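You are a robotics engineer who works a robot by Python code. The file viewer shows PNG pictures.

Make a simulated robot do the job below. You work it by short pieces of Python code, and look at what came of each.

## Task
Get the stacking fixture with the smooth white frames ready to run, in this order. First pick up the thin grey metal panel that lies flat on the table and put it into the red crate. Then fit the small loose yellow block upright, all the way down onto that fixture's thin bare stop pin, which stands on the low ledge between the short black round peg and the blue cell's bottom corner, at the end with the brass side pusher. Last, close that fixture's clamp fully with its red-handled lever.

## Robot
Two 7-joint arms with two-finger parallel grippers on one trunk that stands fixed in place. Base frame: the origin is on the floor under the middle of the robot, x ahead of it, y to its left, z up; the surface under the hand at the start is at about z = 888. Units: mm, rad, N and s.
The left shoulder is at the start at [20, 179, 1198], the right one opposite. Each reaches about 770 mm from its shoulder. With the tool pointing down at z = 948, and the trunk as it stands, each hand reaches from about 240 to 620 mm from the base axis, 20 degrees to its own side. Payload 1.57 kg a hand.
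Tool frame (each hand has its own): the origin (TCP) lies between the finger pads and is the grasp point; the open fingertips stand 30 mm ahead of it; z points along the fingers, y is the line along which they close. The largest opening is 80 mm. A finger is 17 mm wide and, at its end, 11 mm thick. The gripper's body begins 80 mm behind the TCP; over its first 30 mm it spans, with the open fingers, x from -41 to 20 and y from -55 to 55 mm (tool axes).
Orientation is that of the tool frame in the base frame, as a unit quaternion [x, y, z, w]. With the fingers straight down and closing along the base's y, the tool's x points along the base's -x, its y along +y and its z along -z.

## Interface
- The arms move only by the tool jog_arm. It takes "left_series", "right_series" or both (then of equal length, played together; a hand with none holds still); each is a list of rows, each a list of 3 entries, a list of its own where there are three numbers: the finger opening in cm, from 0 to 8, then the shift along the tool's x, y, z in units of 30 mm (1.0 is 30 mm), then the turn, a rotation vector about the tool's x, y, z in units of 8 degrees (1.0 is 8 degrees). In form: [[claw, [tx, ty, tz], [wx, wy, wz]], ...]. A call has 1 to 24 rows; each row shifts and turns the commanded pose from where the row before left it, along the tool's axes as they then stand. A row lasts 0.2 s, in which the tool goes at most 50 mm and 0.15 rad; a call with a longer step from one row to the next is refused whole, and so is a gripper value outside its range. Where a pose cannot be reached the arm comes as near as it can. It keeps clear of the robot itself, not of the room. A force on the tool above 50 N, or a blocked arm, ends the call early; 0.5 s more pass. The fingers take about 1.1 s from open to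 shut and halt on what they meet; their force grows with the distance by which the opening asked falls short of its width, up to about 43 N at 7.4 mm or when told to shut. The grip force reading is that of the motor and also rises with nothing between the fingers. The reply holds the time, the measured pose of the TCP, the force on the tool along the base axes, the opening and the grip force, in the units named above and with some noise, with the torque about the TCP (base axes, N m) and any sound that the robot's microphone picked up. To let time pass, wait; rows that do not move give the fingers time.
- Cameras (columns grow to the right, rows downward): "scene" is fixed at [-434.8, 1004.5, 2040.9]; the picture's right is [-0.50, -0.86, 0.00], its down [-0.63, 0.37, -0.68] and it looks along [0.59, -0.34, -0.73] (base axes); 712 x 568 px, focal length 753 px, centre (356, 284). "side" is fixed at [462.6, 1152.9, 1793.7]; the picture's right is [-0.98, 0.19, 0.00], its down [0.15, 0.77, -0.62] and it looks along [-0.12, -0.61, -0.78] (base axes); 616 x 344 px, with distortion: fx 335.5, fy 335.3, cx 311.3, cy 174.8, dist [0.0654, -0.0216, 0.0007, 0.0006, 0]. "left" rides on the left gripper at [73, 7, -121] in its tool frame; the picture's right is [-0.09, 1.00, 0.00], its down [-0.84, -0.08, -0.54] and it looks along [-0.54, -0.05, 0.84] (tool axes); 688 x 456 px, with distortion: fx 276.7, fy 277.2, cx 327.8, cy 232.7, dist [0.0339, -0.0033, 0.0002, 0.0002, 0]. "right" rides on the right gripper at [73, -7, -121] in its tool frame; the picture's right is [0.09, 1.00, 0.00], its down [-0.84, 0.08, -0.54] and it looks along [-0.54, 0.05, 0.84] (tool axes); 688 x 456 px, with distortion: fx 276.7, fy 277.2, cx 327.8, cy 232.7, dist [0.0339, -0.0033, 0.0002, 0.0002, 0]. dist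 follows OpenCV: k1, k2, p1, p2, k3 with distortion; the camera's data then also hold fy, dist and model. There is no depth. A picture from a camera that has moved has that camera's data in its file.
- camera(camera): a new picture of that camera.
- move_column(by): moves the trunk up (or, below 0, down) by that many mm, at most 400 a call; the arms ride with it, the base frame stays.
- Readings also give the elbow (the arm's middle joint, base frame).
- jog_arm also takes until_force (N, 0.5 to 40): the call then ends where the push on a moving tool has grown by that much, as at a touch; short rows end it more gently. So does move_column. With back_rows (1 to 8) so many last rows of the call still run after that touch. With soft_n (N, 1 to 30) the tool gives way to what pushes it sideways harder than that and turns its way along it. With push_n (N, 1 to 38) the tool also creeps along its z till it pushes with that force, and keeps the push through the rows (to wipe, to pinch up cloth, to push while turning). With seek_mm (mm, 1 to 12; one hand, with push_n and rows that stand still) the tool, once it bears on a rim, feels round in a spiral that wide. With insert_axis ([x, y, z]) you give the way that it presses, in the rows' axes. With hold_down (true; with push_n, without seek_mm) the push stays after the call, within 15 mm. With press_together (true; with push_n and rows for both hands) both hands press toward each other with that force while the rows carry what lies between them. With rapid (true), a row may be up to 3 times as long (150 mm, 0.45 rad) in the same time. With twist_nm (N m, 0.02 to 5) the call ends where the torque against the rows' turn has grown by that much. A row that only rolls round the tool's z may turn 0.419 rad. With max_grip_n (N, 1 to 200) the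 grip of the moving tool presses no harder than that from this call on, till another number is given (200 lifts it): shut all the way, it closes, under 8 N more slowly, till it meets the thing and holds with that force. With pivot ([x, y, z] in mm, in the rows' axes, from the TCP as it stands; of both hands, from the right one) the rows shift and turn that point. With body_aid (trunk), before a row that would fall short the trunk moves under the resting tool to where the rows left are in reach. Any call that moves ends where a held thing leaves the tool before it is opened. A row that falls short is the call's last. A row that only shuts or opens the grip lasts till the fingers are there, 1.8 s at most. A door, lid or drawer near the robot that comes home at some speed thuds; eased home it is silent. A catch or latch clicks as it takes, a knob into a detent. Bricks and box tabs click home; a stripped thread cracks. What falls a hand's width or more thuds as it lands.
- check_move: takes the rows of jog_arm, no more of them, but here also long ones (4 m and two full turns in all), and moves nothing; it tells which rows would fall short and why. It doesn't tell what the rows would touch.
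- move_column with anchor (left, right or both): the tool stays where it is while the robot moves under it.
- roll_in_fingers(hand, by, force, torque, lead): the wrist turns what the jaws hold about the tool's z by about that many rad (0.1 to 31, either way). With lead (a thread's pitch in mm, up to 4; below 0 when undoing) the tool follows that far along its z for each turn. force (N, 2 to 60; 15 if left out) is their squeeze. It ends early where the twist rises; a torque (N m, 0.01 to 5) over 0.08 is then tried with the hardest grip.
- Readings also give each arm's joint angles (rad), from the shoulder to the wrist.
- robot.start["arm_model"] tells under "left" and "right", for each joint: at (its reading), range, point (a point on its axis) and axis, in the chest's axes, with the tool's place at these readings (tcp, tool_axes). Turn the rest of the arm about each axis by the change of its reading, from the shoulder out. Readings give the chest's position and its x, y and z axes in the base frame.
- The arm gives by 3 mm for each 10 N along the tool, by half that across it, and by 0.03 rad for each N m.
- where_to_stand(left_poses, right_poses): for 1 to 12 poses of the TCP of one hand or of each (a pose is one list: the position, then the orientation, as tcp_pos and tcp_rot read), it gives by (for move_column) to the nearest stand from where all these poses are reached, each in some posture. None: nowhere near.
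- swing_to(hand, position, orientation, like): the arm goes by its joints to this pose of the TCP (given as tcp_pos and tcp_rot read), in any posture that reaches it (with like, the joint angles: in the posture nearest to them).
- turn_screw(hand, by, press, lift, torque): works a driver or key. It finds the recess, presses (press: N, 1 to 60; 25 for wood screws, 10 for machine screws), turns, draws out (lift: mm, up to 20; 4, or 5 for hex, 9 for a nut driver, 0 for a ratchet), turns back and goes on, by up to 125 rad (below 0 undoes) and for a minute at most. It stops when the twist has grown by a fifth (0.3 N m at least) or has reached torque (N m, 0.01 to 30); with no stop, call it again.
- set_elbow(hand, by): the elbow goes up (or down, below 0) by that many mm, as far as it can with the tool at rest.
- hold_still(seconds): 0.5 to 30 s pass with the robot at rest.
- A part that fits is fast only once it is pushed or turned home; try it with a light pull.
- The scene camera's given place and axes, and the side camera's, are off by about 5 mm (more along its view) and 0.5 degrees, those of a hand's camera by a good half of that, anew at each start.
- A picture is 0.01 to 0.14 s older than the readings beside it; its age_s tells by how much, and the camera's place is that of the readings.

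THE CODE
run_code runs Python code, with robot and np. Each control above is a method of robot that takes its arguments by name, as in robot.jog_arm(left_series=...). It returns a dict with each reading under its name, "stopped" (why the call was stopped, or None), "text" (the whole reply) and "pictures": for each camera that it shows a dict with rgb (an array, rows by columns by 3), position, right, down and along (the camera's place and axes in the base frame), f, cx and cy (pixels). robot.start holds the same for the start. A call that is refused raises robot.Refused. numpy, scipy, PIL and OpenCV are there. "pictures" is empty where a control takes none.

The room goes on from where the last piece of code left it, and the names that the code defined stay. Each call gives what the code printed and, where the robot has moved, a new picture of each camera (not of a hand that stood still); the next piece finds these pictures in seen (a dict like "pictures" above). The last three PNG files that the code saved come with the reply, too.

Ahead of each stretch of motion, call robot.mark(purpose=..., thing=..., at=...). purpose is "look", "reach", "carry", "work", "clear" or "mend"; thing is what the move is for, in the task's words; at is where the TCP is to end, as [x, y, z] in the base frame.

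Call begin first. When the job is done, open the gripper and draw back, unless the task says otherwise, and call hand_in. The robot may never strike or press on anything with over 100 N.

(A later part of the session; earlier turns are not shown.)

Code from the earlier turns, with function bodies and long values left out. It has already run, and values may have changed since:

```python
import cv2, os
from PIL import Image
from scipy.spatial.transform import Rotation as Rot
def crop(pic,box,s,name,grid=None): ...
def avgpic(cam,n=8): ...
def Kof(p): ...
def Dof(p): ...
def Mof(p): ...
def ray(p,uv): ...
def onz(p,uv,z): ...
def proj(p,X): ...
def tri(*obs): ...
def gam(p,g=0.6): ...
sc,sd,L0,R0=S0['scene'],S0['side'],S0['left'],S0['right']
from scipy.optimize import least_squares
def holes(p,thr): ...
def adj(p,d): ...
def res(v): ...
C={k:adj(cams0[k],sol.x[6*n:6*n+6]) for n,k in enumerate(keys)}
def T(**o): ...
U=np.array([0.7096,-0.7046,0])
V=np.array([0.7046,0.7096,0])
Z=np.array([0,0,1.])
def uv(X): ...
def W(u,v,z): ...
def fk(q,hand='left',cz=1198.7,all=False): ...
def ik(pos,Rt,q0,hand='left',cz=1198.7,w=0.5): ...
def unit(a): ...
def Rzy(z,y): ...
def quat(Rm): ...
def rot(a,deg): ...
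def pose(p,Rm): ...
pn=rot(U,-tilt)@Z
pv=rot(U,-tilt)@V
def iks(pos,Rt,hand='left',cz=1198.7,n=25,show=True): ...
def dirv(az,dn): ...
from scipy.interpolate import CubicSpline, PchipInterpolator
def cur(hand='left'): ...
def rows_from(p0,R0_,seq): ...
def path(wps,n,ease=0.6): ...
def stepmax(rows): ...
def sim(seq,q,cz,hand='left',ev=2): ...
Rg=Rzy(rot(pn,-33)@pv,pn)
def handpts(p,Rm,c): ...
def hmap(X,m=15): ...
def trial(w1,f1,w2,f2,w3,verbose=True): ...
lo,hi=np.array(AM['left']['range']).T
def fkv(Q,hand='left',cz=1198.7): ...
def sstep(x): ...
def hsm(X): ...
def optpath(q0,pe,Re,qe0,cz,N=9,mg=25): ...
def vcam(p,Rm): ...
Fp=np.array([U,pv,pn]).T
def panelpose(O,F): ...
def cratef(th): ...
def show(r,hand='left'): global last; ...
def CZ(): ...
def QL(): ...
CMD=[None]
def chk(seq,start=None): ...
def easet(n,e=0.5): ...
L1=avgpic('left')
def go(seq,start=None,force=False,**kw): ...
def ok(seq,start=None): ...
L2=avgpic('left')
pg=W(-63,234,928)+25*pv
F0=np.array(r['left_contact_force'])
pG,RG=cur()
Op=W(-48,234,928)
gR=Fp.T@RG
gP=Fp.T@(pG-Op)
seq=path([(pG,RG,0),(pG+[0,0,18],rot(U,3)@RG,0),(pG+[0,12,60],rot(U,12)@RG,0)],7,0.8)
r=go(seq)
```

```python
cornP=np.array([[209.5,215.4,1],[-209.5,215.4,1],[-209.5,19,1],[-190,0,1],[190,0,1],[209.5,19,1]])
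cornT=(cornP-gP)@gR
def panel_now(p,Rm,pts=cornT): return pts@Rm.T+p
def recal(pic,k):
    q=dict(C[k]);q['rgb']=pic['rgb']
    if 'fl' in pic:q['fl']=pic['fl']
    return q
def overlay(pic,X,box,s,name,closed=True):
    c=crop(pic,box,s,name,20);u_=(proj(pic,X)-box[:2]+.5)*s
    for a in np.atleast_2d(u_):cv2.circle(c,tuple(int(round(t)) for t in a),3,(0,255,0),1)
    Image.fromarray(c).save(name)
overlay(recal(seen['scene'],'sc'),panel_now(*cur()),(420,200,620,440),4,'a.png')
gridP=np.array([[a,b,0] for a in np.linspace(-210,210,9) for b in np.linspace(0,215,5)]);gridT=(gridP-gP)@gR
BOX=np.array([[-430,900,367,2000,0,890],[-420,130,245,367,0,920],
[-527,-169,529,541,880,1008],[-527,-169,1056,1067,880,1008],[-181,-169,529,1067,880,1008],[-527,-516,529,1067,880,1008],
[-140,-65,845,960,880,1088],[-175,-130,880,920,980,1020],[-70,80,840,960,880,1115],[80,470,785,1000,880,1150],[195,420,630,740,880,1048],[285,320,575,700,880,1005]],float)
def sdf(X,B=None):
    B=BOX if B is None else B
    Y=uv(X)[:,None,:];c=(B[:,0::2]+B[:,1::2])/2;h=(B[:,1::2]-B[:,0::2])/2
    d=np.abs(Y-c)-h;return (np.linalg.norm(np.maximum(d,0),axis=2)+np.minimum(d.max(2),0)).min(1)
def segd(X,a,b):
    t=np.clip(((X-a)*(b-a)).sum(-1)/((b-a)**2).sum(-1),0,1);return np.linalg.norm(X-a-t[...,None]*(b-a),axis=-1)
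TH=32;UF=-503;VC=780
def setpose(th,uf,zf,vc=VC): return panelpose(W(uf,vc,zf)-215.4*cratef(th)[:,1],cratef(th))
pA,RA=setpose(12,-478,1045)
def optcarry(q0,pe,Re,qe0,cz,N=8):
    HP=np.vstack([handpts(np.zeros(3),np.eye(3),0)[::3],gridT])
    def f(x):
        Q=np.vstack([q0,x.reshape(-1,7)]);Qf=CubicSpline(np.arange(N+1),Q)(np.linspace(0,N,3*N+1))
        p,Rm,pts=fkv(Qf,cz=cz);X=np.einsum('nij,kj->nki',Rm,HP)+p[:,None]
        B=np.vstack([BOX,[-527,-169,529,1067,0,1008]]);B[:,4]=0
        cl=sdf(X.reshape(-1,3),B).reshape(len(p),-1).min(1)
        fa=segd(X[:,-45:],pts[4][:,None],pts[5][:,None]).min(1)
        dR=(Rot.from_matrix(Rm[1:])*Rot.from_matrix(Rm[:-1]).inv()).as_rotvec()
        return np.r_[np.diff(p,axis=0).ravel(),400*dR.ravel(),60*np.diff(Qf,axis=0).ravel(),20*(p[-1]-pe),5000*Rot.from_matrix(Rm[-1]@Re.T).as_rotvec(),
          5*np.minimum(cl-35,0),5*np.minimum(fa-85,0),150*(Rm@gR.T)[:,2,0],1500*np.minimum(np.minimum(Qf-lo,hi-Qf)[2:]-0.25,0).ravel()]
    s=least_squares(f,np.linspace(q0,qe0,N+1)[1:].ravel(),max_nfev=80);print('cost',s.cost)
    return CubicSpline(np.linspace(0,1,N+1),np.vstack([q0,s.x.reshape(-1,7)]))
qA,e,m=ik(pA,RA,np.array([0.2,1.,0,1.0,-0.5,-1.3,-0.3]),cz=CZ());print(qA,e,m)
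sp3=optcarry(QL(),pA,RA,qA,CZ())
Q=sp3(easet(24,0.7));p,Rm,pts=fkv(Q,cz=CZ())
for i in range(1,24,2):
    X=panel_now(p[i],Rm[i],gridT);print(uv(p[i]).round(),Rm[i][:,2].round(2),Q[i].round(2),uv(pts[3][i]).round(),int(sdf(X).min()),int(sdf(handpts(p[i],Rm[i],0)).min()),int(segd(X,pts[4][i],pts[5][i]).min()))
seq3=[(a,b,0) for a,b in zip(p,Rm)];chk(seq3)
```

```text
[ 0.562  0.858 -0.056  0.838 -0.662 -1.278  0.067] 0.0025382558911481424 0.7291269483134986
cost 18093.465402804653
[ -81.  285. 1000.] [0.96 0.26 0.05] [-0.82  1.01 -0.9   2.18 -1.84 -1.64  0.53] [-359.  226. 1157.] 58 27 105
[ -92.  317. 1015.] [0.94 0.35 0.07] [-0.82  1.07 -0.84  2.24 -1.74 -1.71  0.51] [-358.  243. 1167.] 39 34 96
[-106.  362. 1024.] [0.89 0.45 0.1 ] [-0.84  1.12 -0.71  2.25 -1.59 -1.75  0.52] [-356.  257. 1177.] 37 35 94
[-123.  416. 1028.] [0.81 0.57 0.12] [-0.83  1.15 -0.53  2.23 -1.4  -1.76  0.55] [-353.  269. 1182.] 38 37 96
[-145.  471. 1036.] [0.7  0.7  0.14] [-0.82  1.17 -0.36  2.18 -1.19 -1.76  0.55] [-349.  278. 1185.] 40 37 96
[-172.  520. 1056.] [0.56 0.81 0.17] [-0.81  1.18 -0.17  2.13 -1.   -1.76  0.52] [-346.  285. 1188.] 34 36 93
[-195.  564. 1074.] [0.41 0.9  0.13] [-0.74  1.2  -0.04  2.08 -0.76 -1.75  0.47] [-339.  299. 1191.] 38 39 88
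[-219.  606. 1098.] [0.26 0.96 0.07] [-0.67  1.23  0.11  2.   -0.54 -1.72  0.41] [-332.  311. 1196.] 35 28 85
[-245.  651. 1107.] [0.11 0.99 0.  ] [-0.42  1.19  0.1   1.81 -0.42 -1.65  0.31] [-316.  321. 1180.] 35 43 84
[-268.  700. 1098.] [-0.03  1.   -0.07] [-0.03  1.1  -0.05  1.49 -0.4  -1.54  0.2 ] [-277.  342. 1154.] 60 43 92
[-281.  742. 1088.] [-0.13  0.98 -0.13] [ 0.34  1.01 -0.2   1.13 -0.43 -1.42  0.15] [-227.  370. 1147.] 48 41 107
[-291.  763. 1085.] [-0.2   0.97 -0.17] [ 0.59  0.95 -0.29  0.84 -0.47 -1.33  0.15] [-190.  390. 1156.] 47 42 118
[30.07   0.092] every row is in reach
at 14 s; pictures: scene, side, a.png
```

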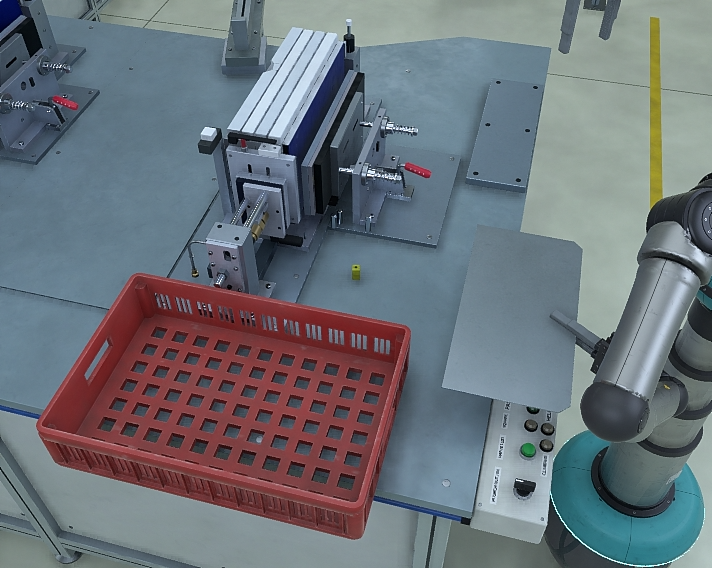

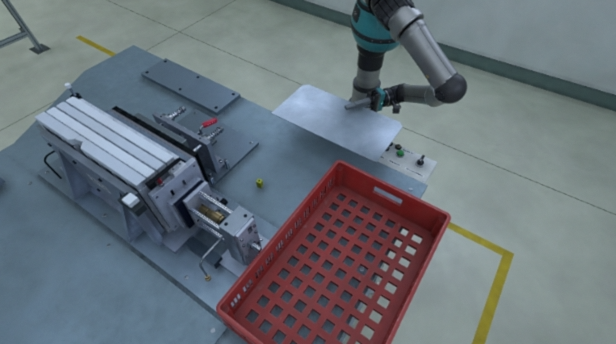

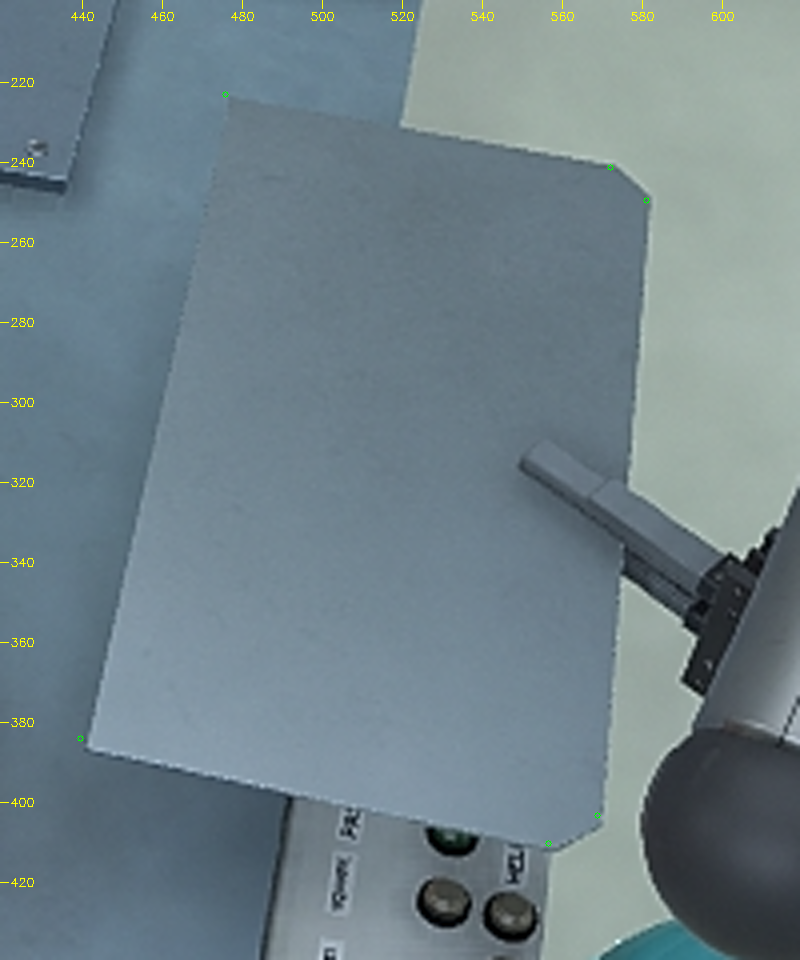

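```python
q=QL();dd=[]
for a,b,c in seq3:
    q,e,m=ik(a,b,q,cz=CZ(),w=1.0);pt=fk(q,cz=CZ(),all=True)[2];dd.append(int(segd(panel_now(a,b,gridT),pt[4],pt[5]).min()))
print(dd,q)
if min(dd)>70:
    CMD[0]=None
    r=go(seq3)
    overlay(recal(robot.camera(camera='scene')['pictures']['scene'],'sc'),panel_now(*cur()),(20,250,440,560),3,'a.png')
```

```text
[111, 107, 103, 99, 97, 95, 95, 95, 95, 95, 94, 93, 92, 90, 89, 89, 89, 88, 89, 92, 99, 106, 113, 118] [ 0.587  0.952 -0.3    0.841 -0.465 -1.333  0.156]
t 20.7 stop None | pos [330.6, 745.0, 1086.1] uv [-290.3  761.6 1086.1] F [0.6, -0.8, -7.8] T [-0.48, -0.35, -0.01] gap 3.0 gf 42.7
   q [0.557, 0.944, -0.241, 0.88, -0.483, -1.346, 0.131] elb [137.1, 409.2, 1152.5] cz 1289.5 {"left joints allow a turn about the tool's z of": [3.316, -3.142]}
   err [-0.7 -1.5  1.3] [-0.38 -0.2  -0.06]
at 21 s; pictures: scene, left, side, a.png
```

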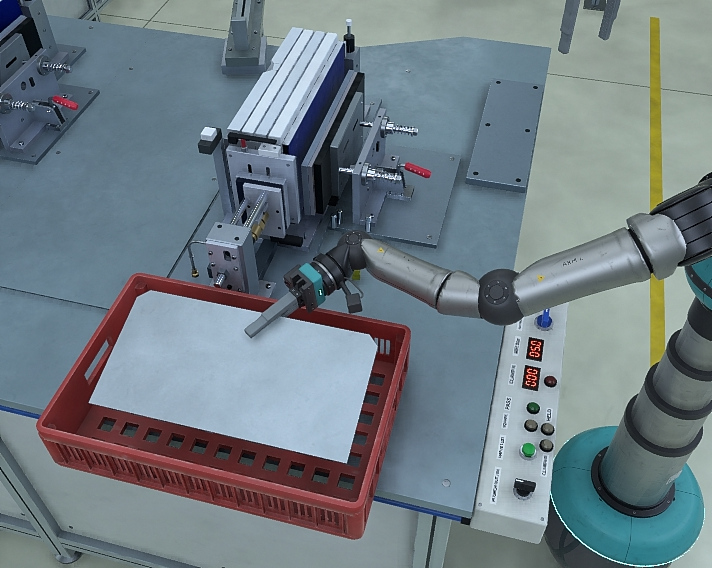

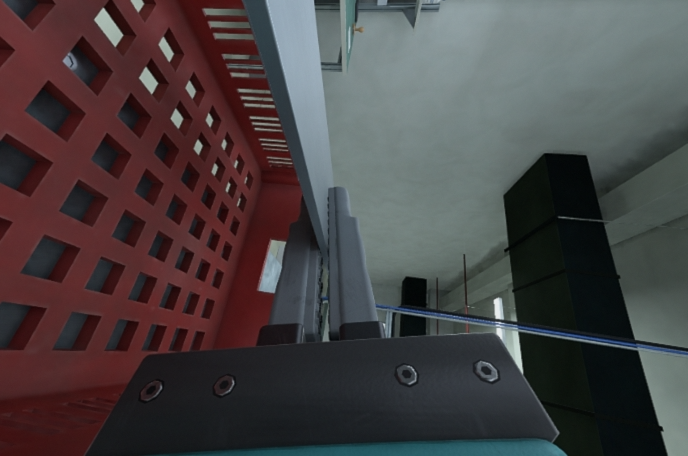

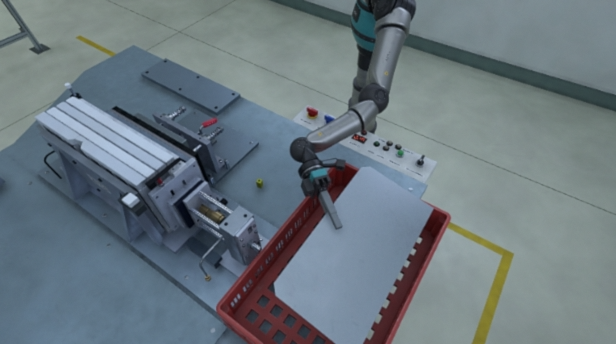

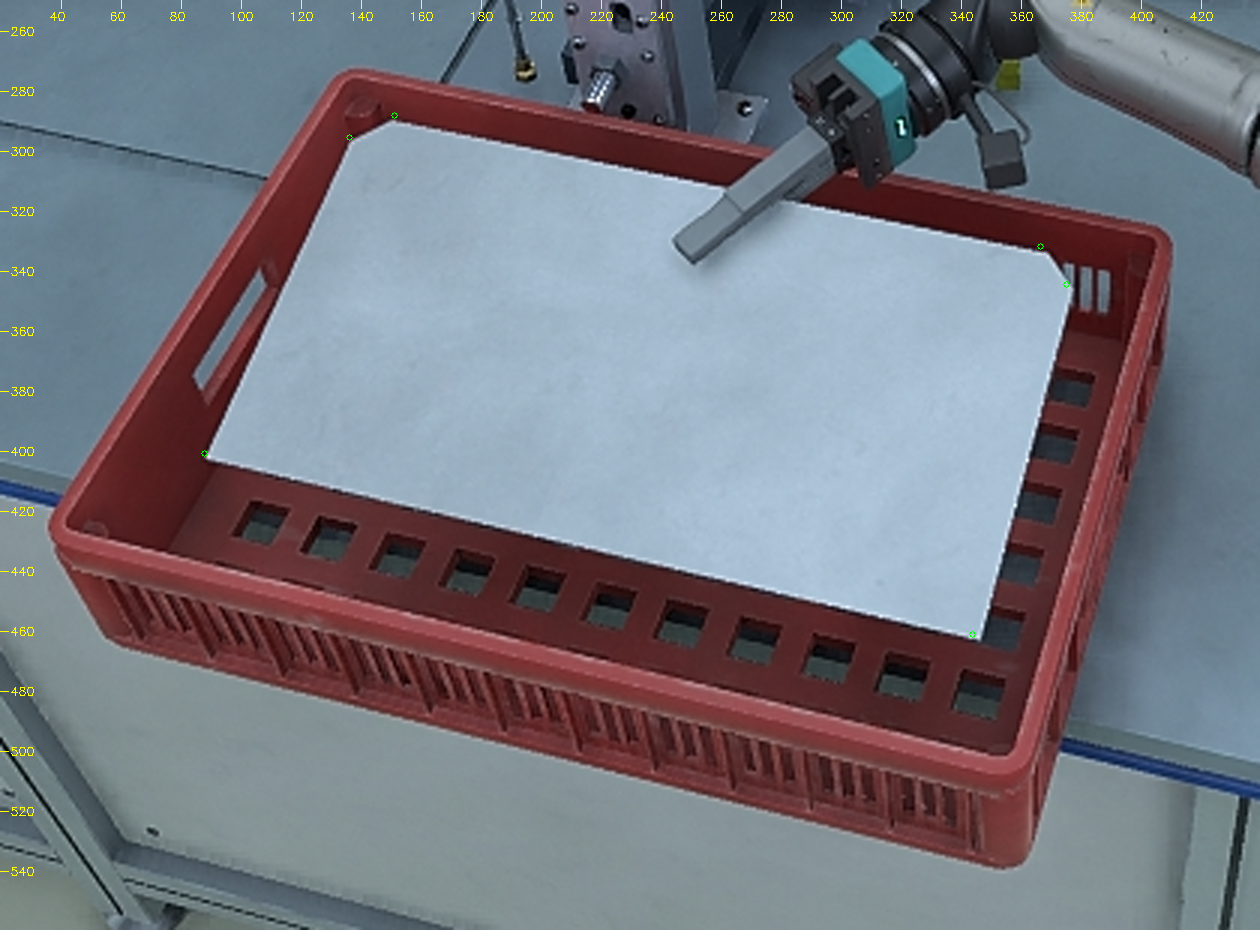

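```python
print(uv(panel_now(*cur())))
print(uv(T(sc=(345.8,462.6),sd=(433.5,208))[0]),uv(T(sc=(151.5,289.5),sd=(273.5,283))[0]))
VC=783
seq=path([(*cur(),0),(*setpose(24,-492,965,VC),0),(*setpose(32,-501,913,VC),0)],12,0.8)
print([(int(sdf(panel_now(a,b,gridT)).min()),int(sdf(handpts(a,b,8)).min())) for a,b,c in seq])
CMD[0]=None
r=go(seq)
overlay(recal(robot.camera(camera='side')['pictures']['side'],'sd'),panel_now(*cur()),(200,140,470,344),4,'a.png')
```

```text
[[-476.966  988.112 1045.537]
 [-477.701  569.116 1046.429]
 [-285.88   568.869 1088.587]
 [-267.289  588.345 1092.624]
 [-266.623  968.341 1091.815]
 [-285.146  987.865 1087.695]]
[-479.406  565.534 1044.663] [-268.739  967.658 1088.335]
[(43, 43), (37, 41), (32, 39), (30, 37), (29, 36), (26, 33), (23, 31), (21, 31), (19, 32), (17, 34), (16, 35), (15, 37)]
t 23.4 stop None | pos [300.3, 783.0, 1014.3] uv [-338.6  767.2 1014.3] F [0.2, -0.2, -7.5] T [-0.42, -0.32, -0.01] gap 3.0 gf 43.4
   q [0.534, 0.953, -0.089, 0.663, -0.278, -1.047, 0.204] elb [129.5, 414.9, 1158.4] cz 1289.5 {"left joints allow a turn about the tool's z of": [3.491, -3.142]}
   err [ 0.8  0.6 -0.1] [ 0.4  0.1 -0. ]
at 23 s; pictures: scene, left, side, a.png
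```

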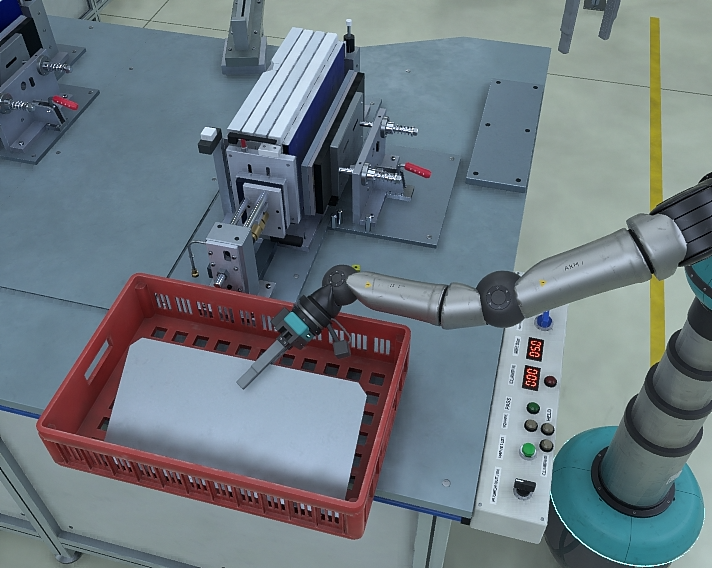

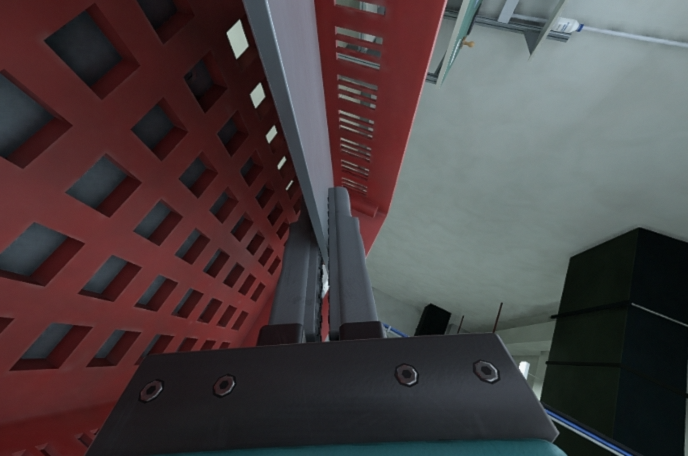

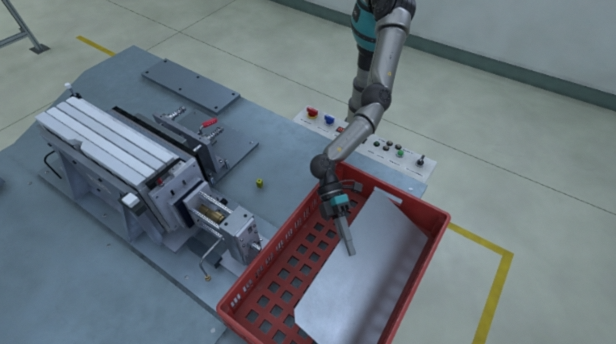

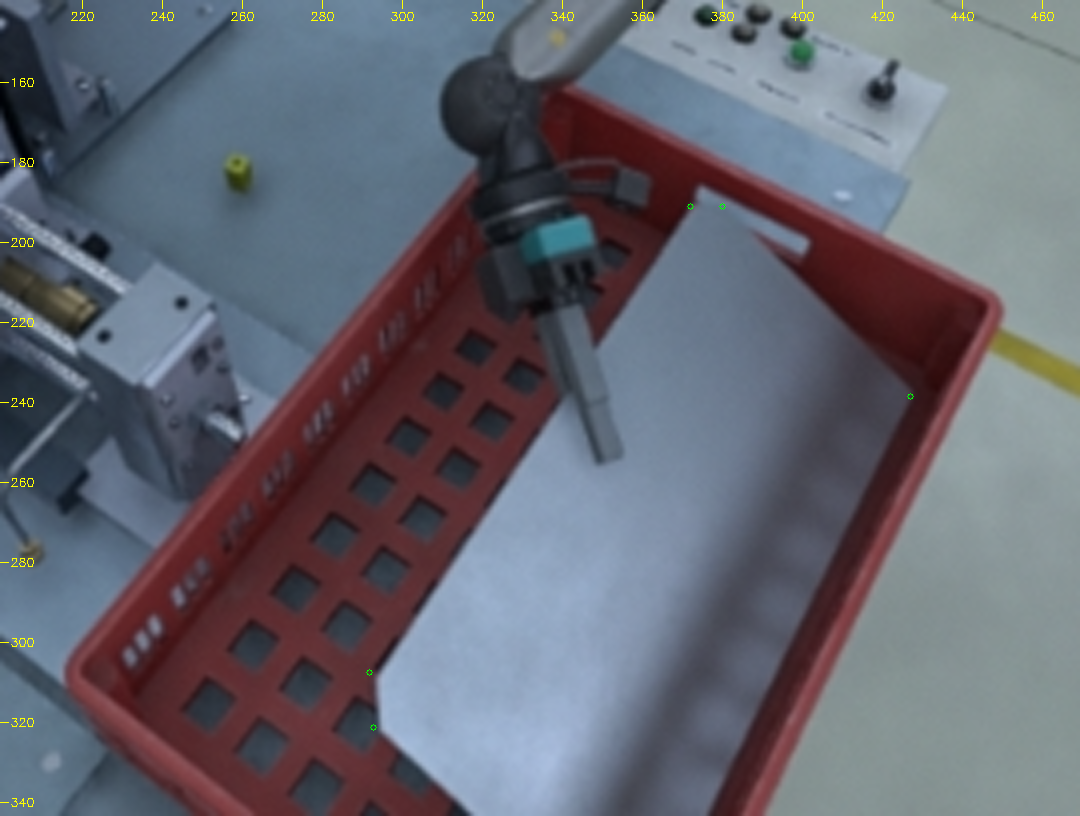

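```python
p_,R_=CMD[0]
seq=[(p_-Z*d,R_,0) for d in (3,6,8,10,12,14,16)]
r=go(seq,until_force=2.0)
print(uv(panel_now(*cur())))
```

```text
t 25.4 stop stopped in row 7 (left hand): the force on the tool changed by as much as was asked; the commanded pose now lies on the row's line, as far along as the tool got | pos [301.1, 782.7, 1001.2] uv [-337.8  767.6 1001.2] F [-0.4, 0.8, -4.8] T [-0.37, 0.02, -0.02] gap 3.0 gf 43.0
   q [0.579, 0.929, -0.117, 0.578, -0.318, -1.004, 0.232] elb [139.7, 409.8, 1156.4] cz 1289.5 {"left joints allow a turn about the tool's z of": [3.491, -2.967], 'stopped in row 7 (left hand)': "the force on the tool changed by as much as was asked; the commanded pose now lies on the row's line, as far along as the tool got"}
   err [1.6 0.3 2.8] [0.48 0.68 0.21]
[[-502.845  992.984  902.501]
 [-501.27   573.991  903.494]
 [-333.238  574.864 1005.166]
 [-317.056  594.448 1014.955]
 [-318.485  974.442 1014.054]
 [-334.814  993.857 1004.172]]
at 25 s; pictures: scene, left, side
```

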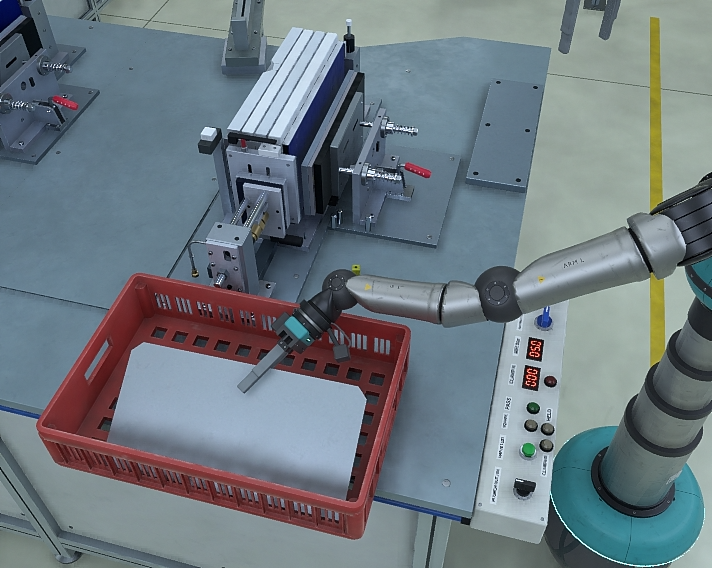

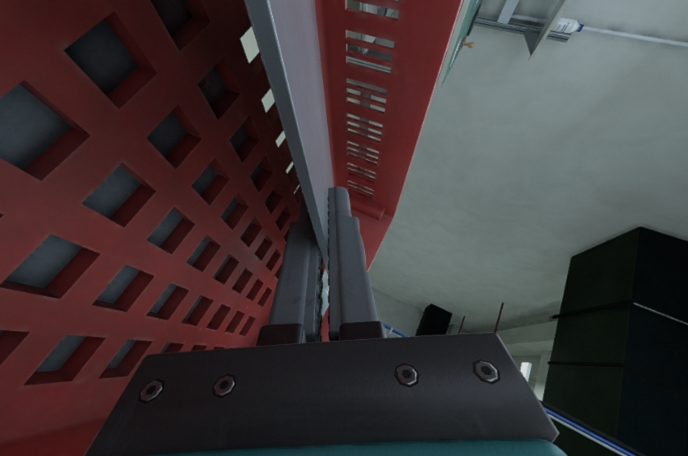

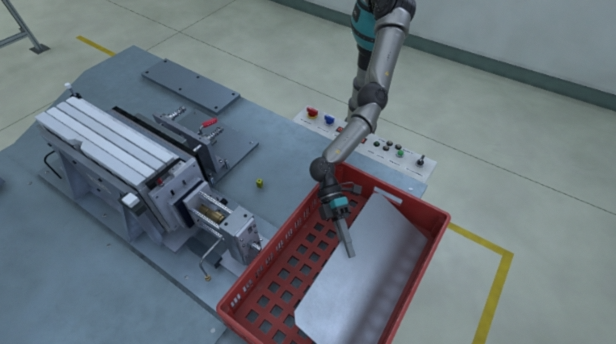

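```python
from scipy.optimize import brentq
vc=784.4;FE=np.array([-502,899.5])
def ramp(th,ph,g,slide):
    F=cratef(ph);E=W(FE[0]+215.4*np.cos(np.radians(th)),vc,FE[1]+215.4*np.sin(np.radians(th)))
    return panelpose(E+g/2*F[:,2]+slide*F[:,1],F)
def implied(p,Rm,g):
    F=Rm@gR.T;O=p-F@gP-g/2*F[:,2]
    E=lambda th:W(FE[0]+215.4*np.cos(th),vc,FE[1]+215.4*np.sin(th))
    th=brentq(lambda t:(E(t)-O)@F[:,2],-0.3,0.7);return round(np.degrees(th),1),round(-(E(th)-O)@F[:,1],1)
CMD[0]=None;pc_,Rc_=cur()
body=path([(pc_,Rc_,0),(*ramp(21.5,43,80,-2),0),(*ramp(14.8,60,80,-5),0)],12,0.7)
gs=[1.2,2.5,3.8,5,6.2,7.2,8]+[8]*7
seq=[(a,b,g) for (a,b,_),g in zip([(pc_,Rc_,0)]*2+body,gs)]
for a,b,g in seq:print(uv(a).round(),g,implied(a,b,g*10),int(sdf(handpts(a,b,g),BOX[2:]).min()),handpts(a,b,g)[:,2].min().round())
chk(seq)
```

```text
[-338.  768. 1001.] 1.2 (np.float64(30.1), np.float64(-1.8)) 30 971.0
[-338.  768. 1001.] 2.5 (np.float64(28.4), np.float64(-2.0)) 30 966.0
[-339.  768. 1001.] 3.8 (np.float64(26.9), np.float64(-1.6)) 32 960.0
[-341.  768. 1000.] 5 (np.float64(25.5), np.float64(-1.1)) 35 954.0
[-343.  768.  999.] 6.2 (np.float64(24.1), np.float64(-0.8)) 39 947.0
[-344.  768.  996.] 7.2 (np.float64(22.8), np.float64(-1.0)) 43 941.0
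[-345.  768.  993.] 8 (np.float64(21.6), np.float64(-1.9)) 47 935.0
[-345.  768.  989.] 8 (np.float64(21.1), np.float64(-2.2)) 50 932.0
[-344.  768.  984.] 8 (np.float64(20.3), np.float64(-2.4)) 52 928.0
[-344.  768.  978.] 8 (np.float64(19.3), np.float64(-2.5)) 54 923.0
[-342.  768.  972.] 8 (np.float64(18.0), np.float64(-2.8)) 55 918.0
[-341.  768.  966.] 8 (np.float64(16.7), np.float64(-3.4)) 55 913.0
[-339.  768.  961.] 8 (np.float64(15.6), np.float64(-4.3)) 55 909.0
[-338.  768.  958.] 8 (np.float64(14.8), np.float64(-5.0)) 55 907.0
[6.501 0.056] every row is in reach
at 25 s; pictures: scene, side
```

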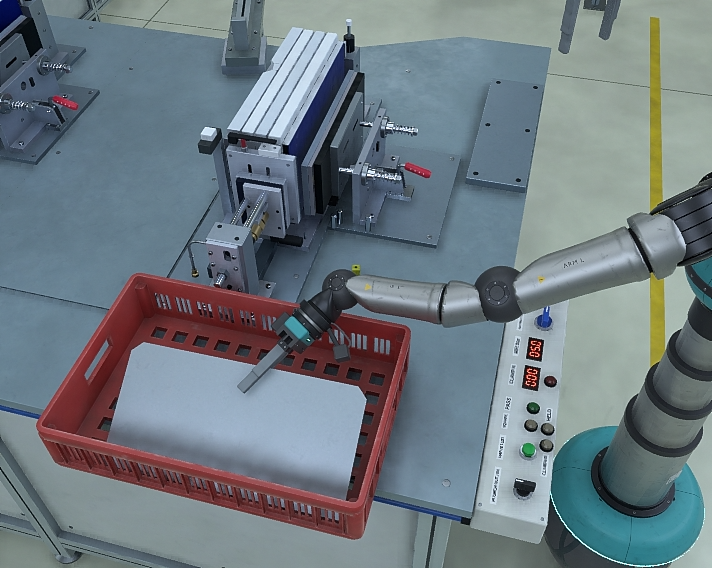

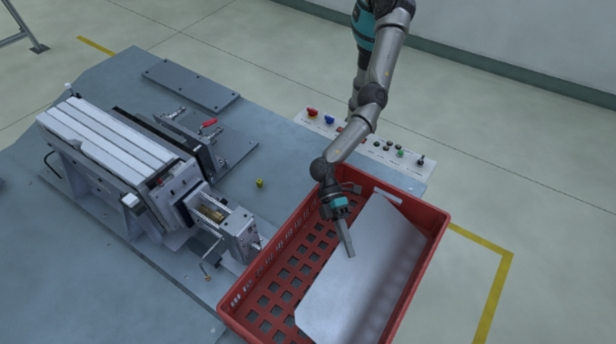

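```python
robot.mark(purpose='carry',thing='thin grey metal panel',at=seq[-1][0].tolist())
r=go(seq)
print(implied(*cur(),80),handpts(*cur(),8)[:,2].min())
```

```text
t 29.1 stop None | pos [300.6, 783.0, 958.8] uv [-338.4  767.4  958.8] F [1.2, -1.9, -3.8] T [0.06, 0.09, -0.01] gap 79.8 gf 0.3
   q [0.576, 0.97, 0.145, 0.466, 0.147, -0.813, -0.028] elb [130.0, 421.0, 1167.1] cz 1288.9 {"left joints allow a turn about the tool's z of": [3.142, -3.316]}
   err [-0.5  0.2  0.8] [ 0.14 -0.44 -0.16]
(np.float64(15.1), np.float64(-4.9)) 907.5880549677587
at 29 s; pictures: scene, left, side
```

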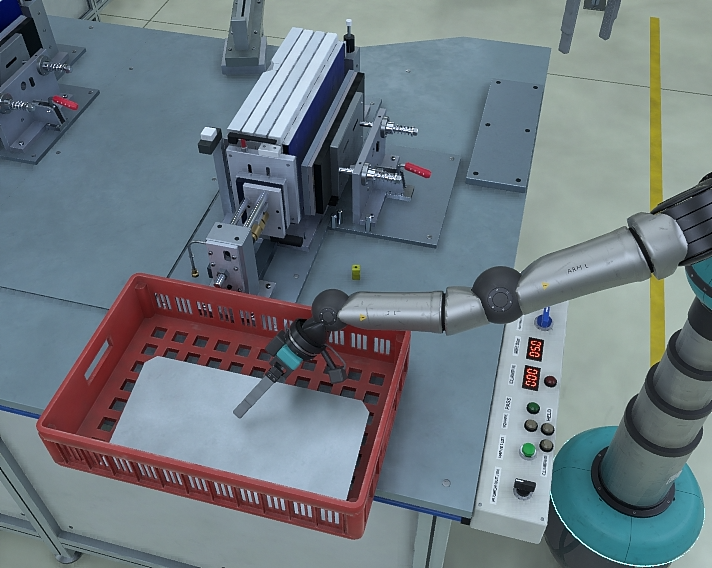

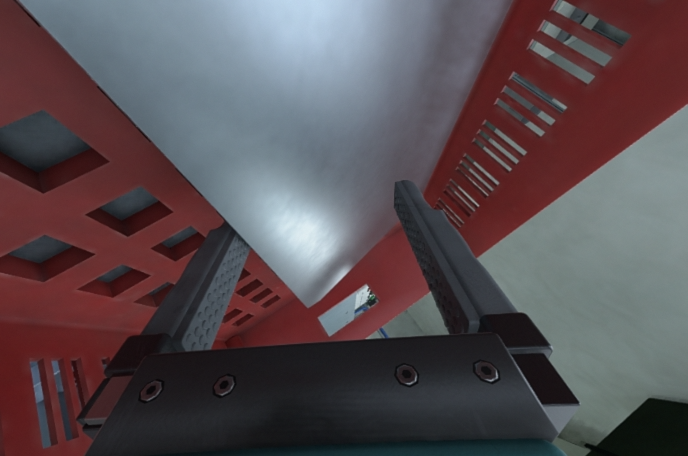

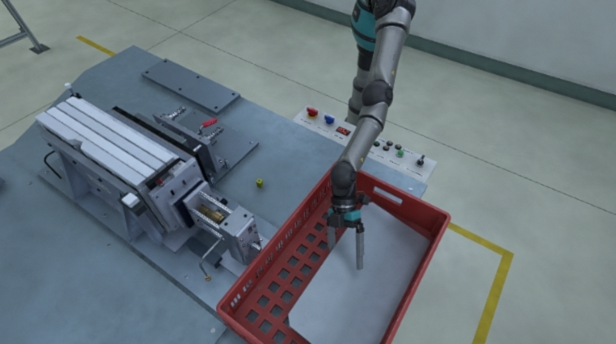

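```python
pc_,Rc_=CMD[0]
tipT=np.array([-8.5,-40,30]);tip=pc_+Rc_@tipT;print(uv(tip),uv(pc_+Rc_@[8.5,-40,30]))
R2=rot(V,-3)@Rc_;p2=tip+36*U-4.5*Z-4*V-R2@tipT
seq=path([(pc_,Rc_,8),(p2,R2,8)],10,0.7)
print([(int(sdf(handpts(*s),BOX[2:]).min()),round(handpts(*s)[:,2].min(),1)) for s in seq],uv(p2+R2@tipT),uv(p2+R2@[8.5,-40,30]))
robot.mark(purpose='clear',thing='thin grey metal panel',at=p2.tolist())
r=go(seq)
```

```text
[-313.818  791.308  920.162] [-318.428  777.061  912.112]
[(54, np.float64(906.4)), (52, np.float64(906.0)), (49, np.float64(905.5)), (45, np.float64(905.0)), (42, np.float64(904.4)), (38, np.float64(903.9)), (35, np.float64(903.4)), (32, np.float64(902.9)), (30, np.float64(902.6)), (29, np.float64(902.3))] [-277.818  787.308  915.662] [-282.001  773.061  907.382]
t 31.9 stop None | pos [321.1, 756.2, 952.6] uv [-305.   762.8  952.6] F [0.8, 0.2, -0.2] T [-0.02, 0.0, 0.0] gap 79.8 gf 0.2
   q [0.489, 0.932, 0.183, 0.628, 0.169, -0.915, 0.042] elb [123.0, 417.2, 1152.5] cz 1288.9 {"left joints allow a turn about the tool's z of": [3.316, -3.491]}
   err [-1.3  0.2  0.5] [-0.14 -0.53 -0.13]
at 32 s; pictures: scene, left, side
```

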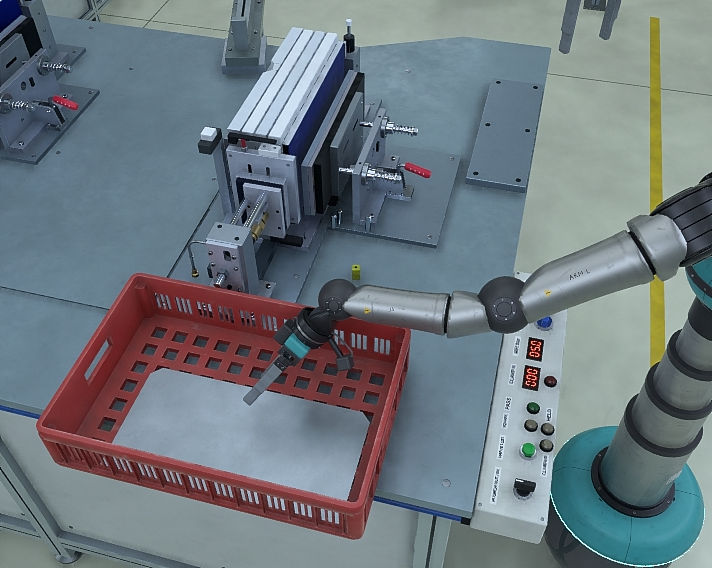

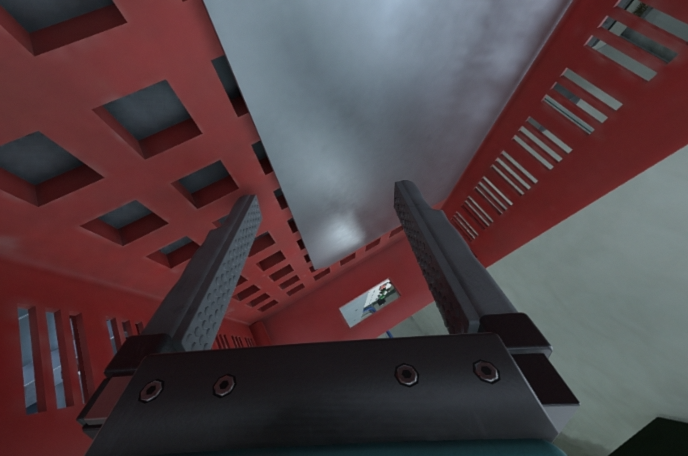

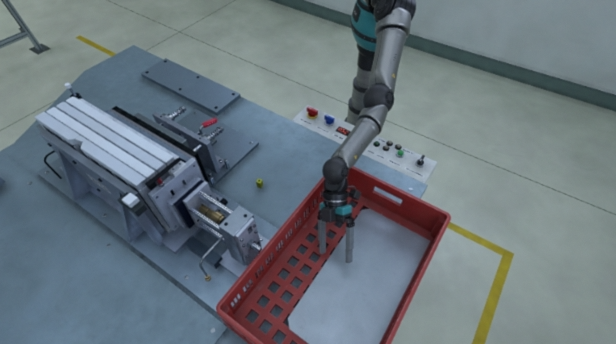

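```python
crop(gam(L1,0.7),(140,155,200,205),16,'a.png',5)
crop(gam(L1,0.7),(200,155,280,245),12,'b.png',5)
crop(gam(R0,0.7),(495,165,555,275),10,'c.png',5)
```

```text
at 32 s; pictures: a.png, b.png, c.png
```

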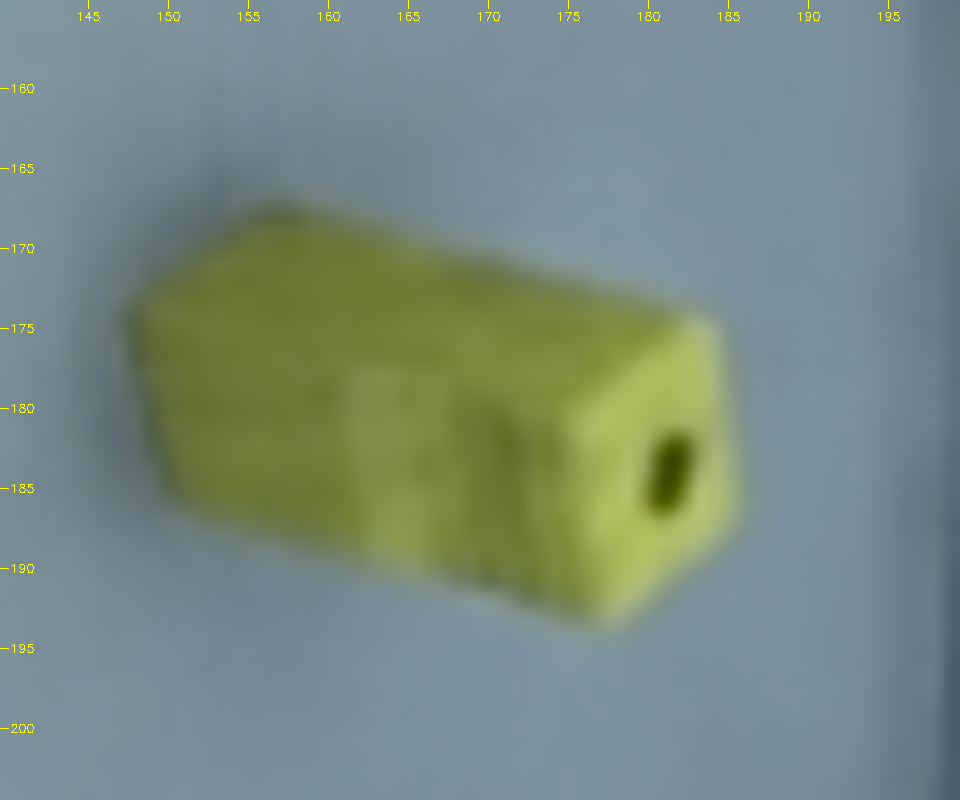

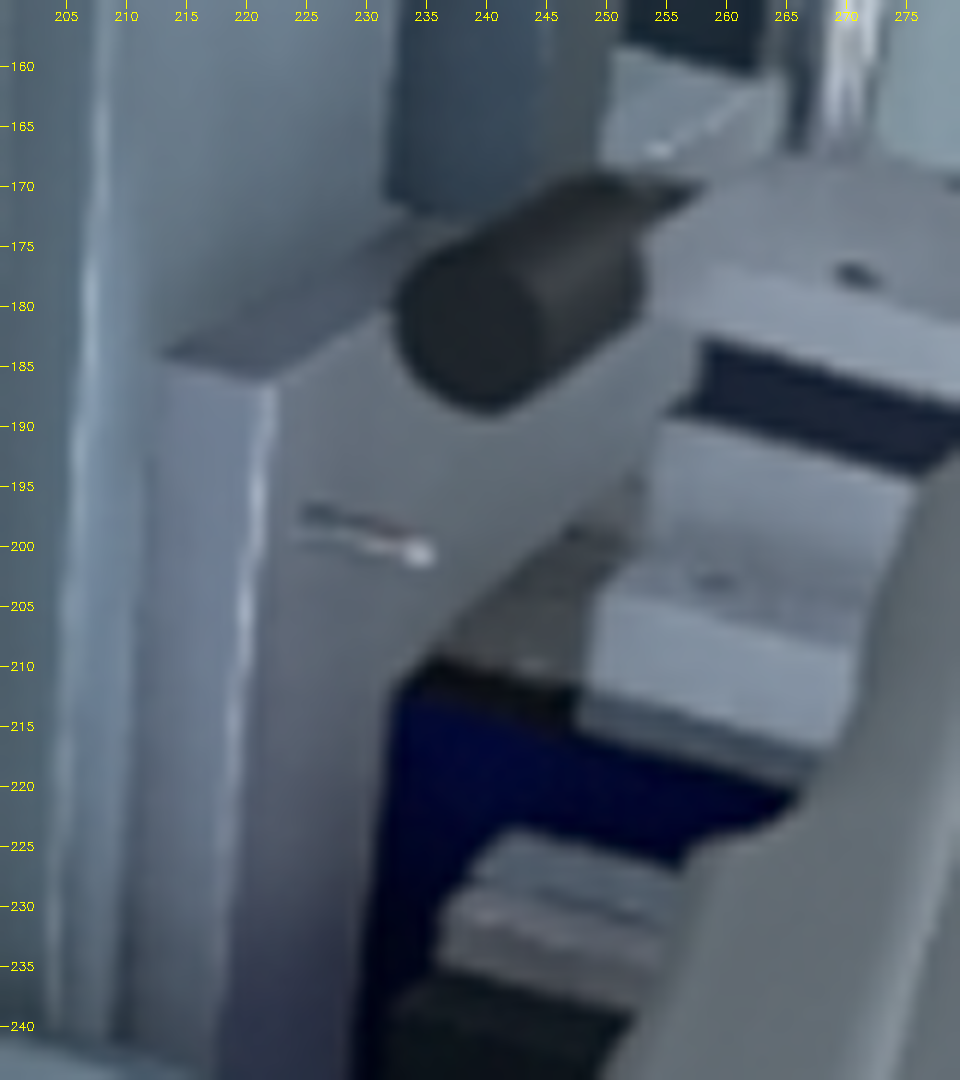

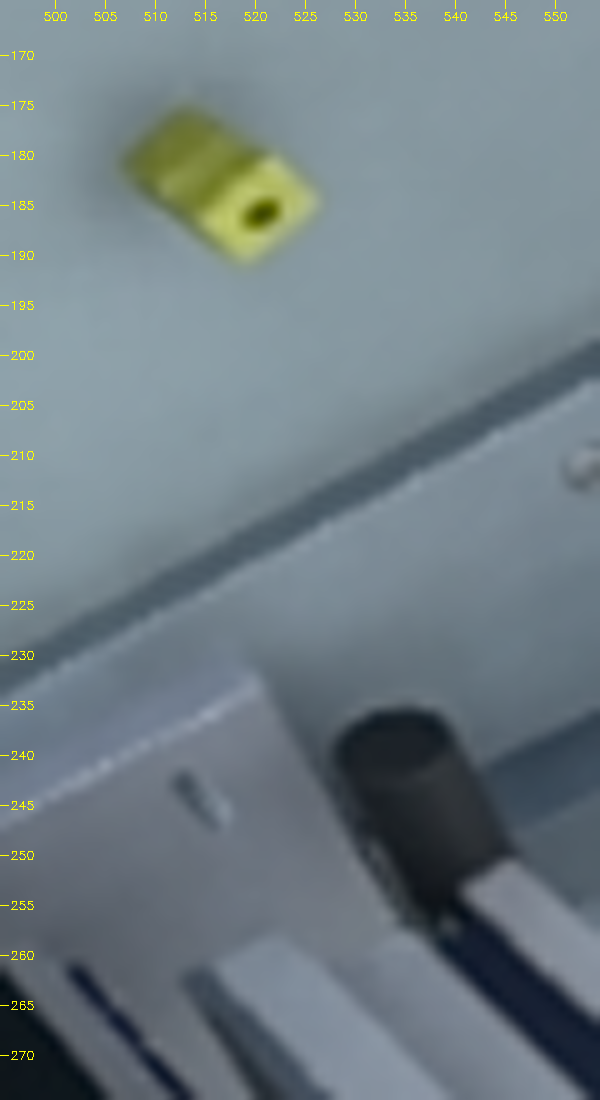

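```python
C['L1']=L1
def TU(**o):
    X,e=T(**o);return uv(X).round(1),[tuple(a.tolist()) for a in e]
print('hole',TU(sc=(355.4,266.6),L=(364.2,227.8),R=(520.6,185.8),L1=(181.3,184.1)))
print('pinbase',TU(sc=(304.2,238),R=(513,242.8),L=(387,274),L1=(225,198)))
print('pintop',TU(R=(516.4,246.0),L=(388.5,277),L1=(234.5,200.3)))
print('ledge corner',TU(sc=(308,246.5),L=(390.8,264.2),R=(520.5,232.5),L1=(222,186.3)))
print('peg face',TU(L=(398.6,269.8),R=(533.7,238.9),L1=(238.8,182.2)))
print('plate1 corner',TU(sc=(283.5,237.5),L=(413.3,279.3),R=(545.3,250.3),L1=(253,175)))
print('plate3 corner',TU(sc=(298.3,223.3),L=(393.3,289),R=(522.5,257.7),L1=(249.5,203)))
print('pad corner',TU(sc=(304.3,214.3),L=(379.5,294.5),L1=(242,223.5)))
for z in(919,920):
  tp=np.array([onz(L1,q,z) for q in [(183.8,173.6),(186,187),(177,194.6),(174.8,180.3)]]);print(uv(tp),uv(onz(L1,(181.3,184.1),z)),uv(tp.mean(0)))
  e=np.roll(tp,-1,0)-tp;print(np.linalg.norm(e,axis=1),np.degrees(np.arctan2(e[:,1],e[:,0])))
bt=np.array([onz(L1,q,889.5) for q in [(156.5,166.5),(146.8,173.7),(150.3,186.5)]]);print(uv(bt));e=np.diff(bt,axis=0);print(np.linalg.norm(e,axis=1),np.degrees(np.arctan2(e[:,1],e[:,0])))
crop(gam(R0,0.7),(560,385,688,456),9,'a.png',10)
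crop(gam(sc,0.8),(0,0,120,180),7,'b.png',10)
crop(gam(sc,0.8),(350,130,450,220),12,'c.png',10)
```

```text
hole (array([ 32.1, 684.7, 919.2]), [(0.1, -0.2), (0.1, 0.2), (0.2, 0.0), (-0.8, -0.3)])
pinbase (array([ 91.7, 814.8, 914.8]), [(0.1, -0.3), (0.1, -0.1), (0.2, 0.0), (-0.4, 0.0)])
pintop (array([ 90.4, 812.9, 929.9]), [(0.9, -0.1), (-0.2, 0.7), (-1.1, -0.1)])
ledge corner (array([ 68. , 799.8, 914.3]), [(-0.3, 0.1), (-0.7, 0.3), (1.0, 0.0), (-0.8, 0.0)])
peg face (array([ 58.1, 810.4, 935.3]), [(-0.0, 0.5), (0.4, -0.3), (-0.5, -0.0)])
plate1 corner (array([ 52.1, 846.8, 944.4]), [(-0.1, 0.0), (-0.4, 0.1), (0.4, 0.1), (-0.3, -0.3)])
plate3 corner (array([ 95.9, 828.6, 950.7]), [(-0.5, -0.2), (-0.1, -0.2), (0.6, -0.3), (-0.3, 0.7)])
pad corner (array([133. , 825.3, 943.6]), [(0.4, 0.2), (0.3, 0.6), (-0.3, -0.2)])
[[ 22.209 690.952 919.   ]
 [ 38.923 695.941 919.   ]
 [ 42.899 679.053 919.   ]
 [ 25.766 674.851 919.   ]] [ 33.029 686.653 919.   ] [ 32.449 685.199 919.   ]
[17.443 17.35  17.641 16.489] [ -28.178 -121.55   148.98    57.659]
[[ 21.53  689.196 920.   ]
 [ 38.141 694.154 920.   ]
 [ 42.092 677.37  920.   ]
 [ 25.065 673.194 920.   ]] [ 32.283 684.923 920.   ] [ 31.707 683.478 920.   ]
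[17.335 17.243 17.532 16.387] [ -28.178 -121.55   148.98    57.659]
[[ 22.67  690.767 889.5  ]
 [ 27.279 675.555 889.5  ]
 [ 42.527 680.192 889.5  ]]
[15.895 15.937] [-117.941  -27.884]
at 32 s; pictures: a.png, b.png, c.png
```

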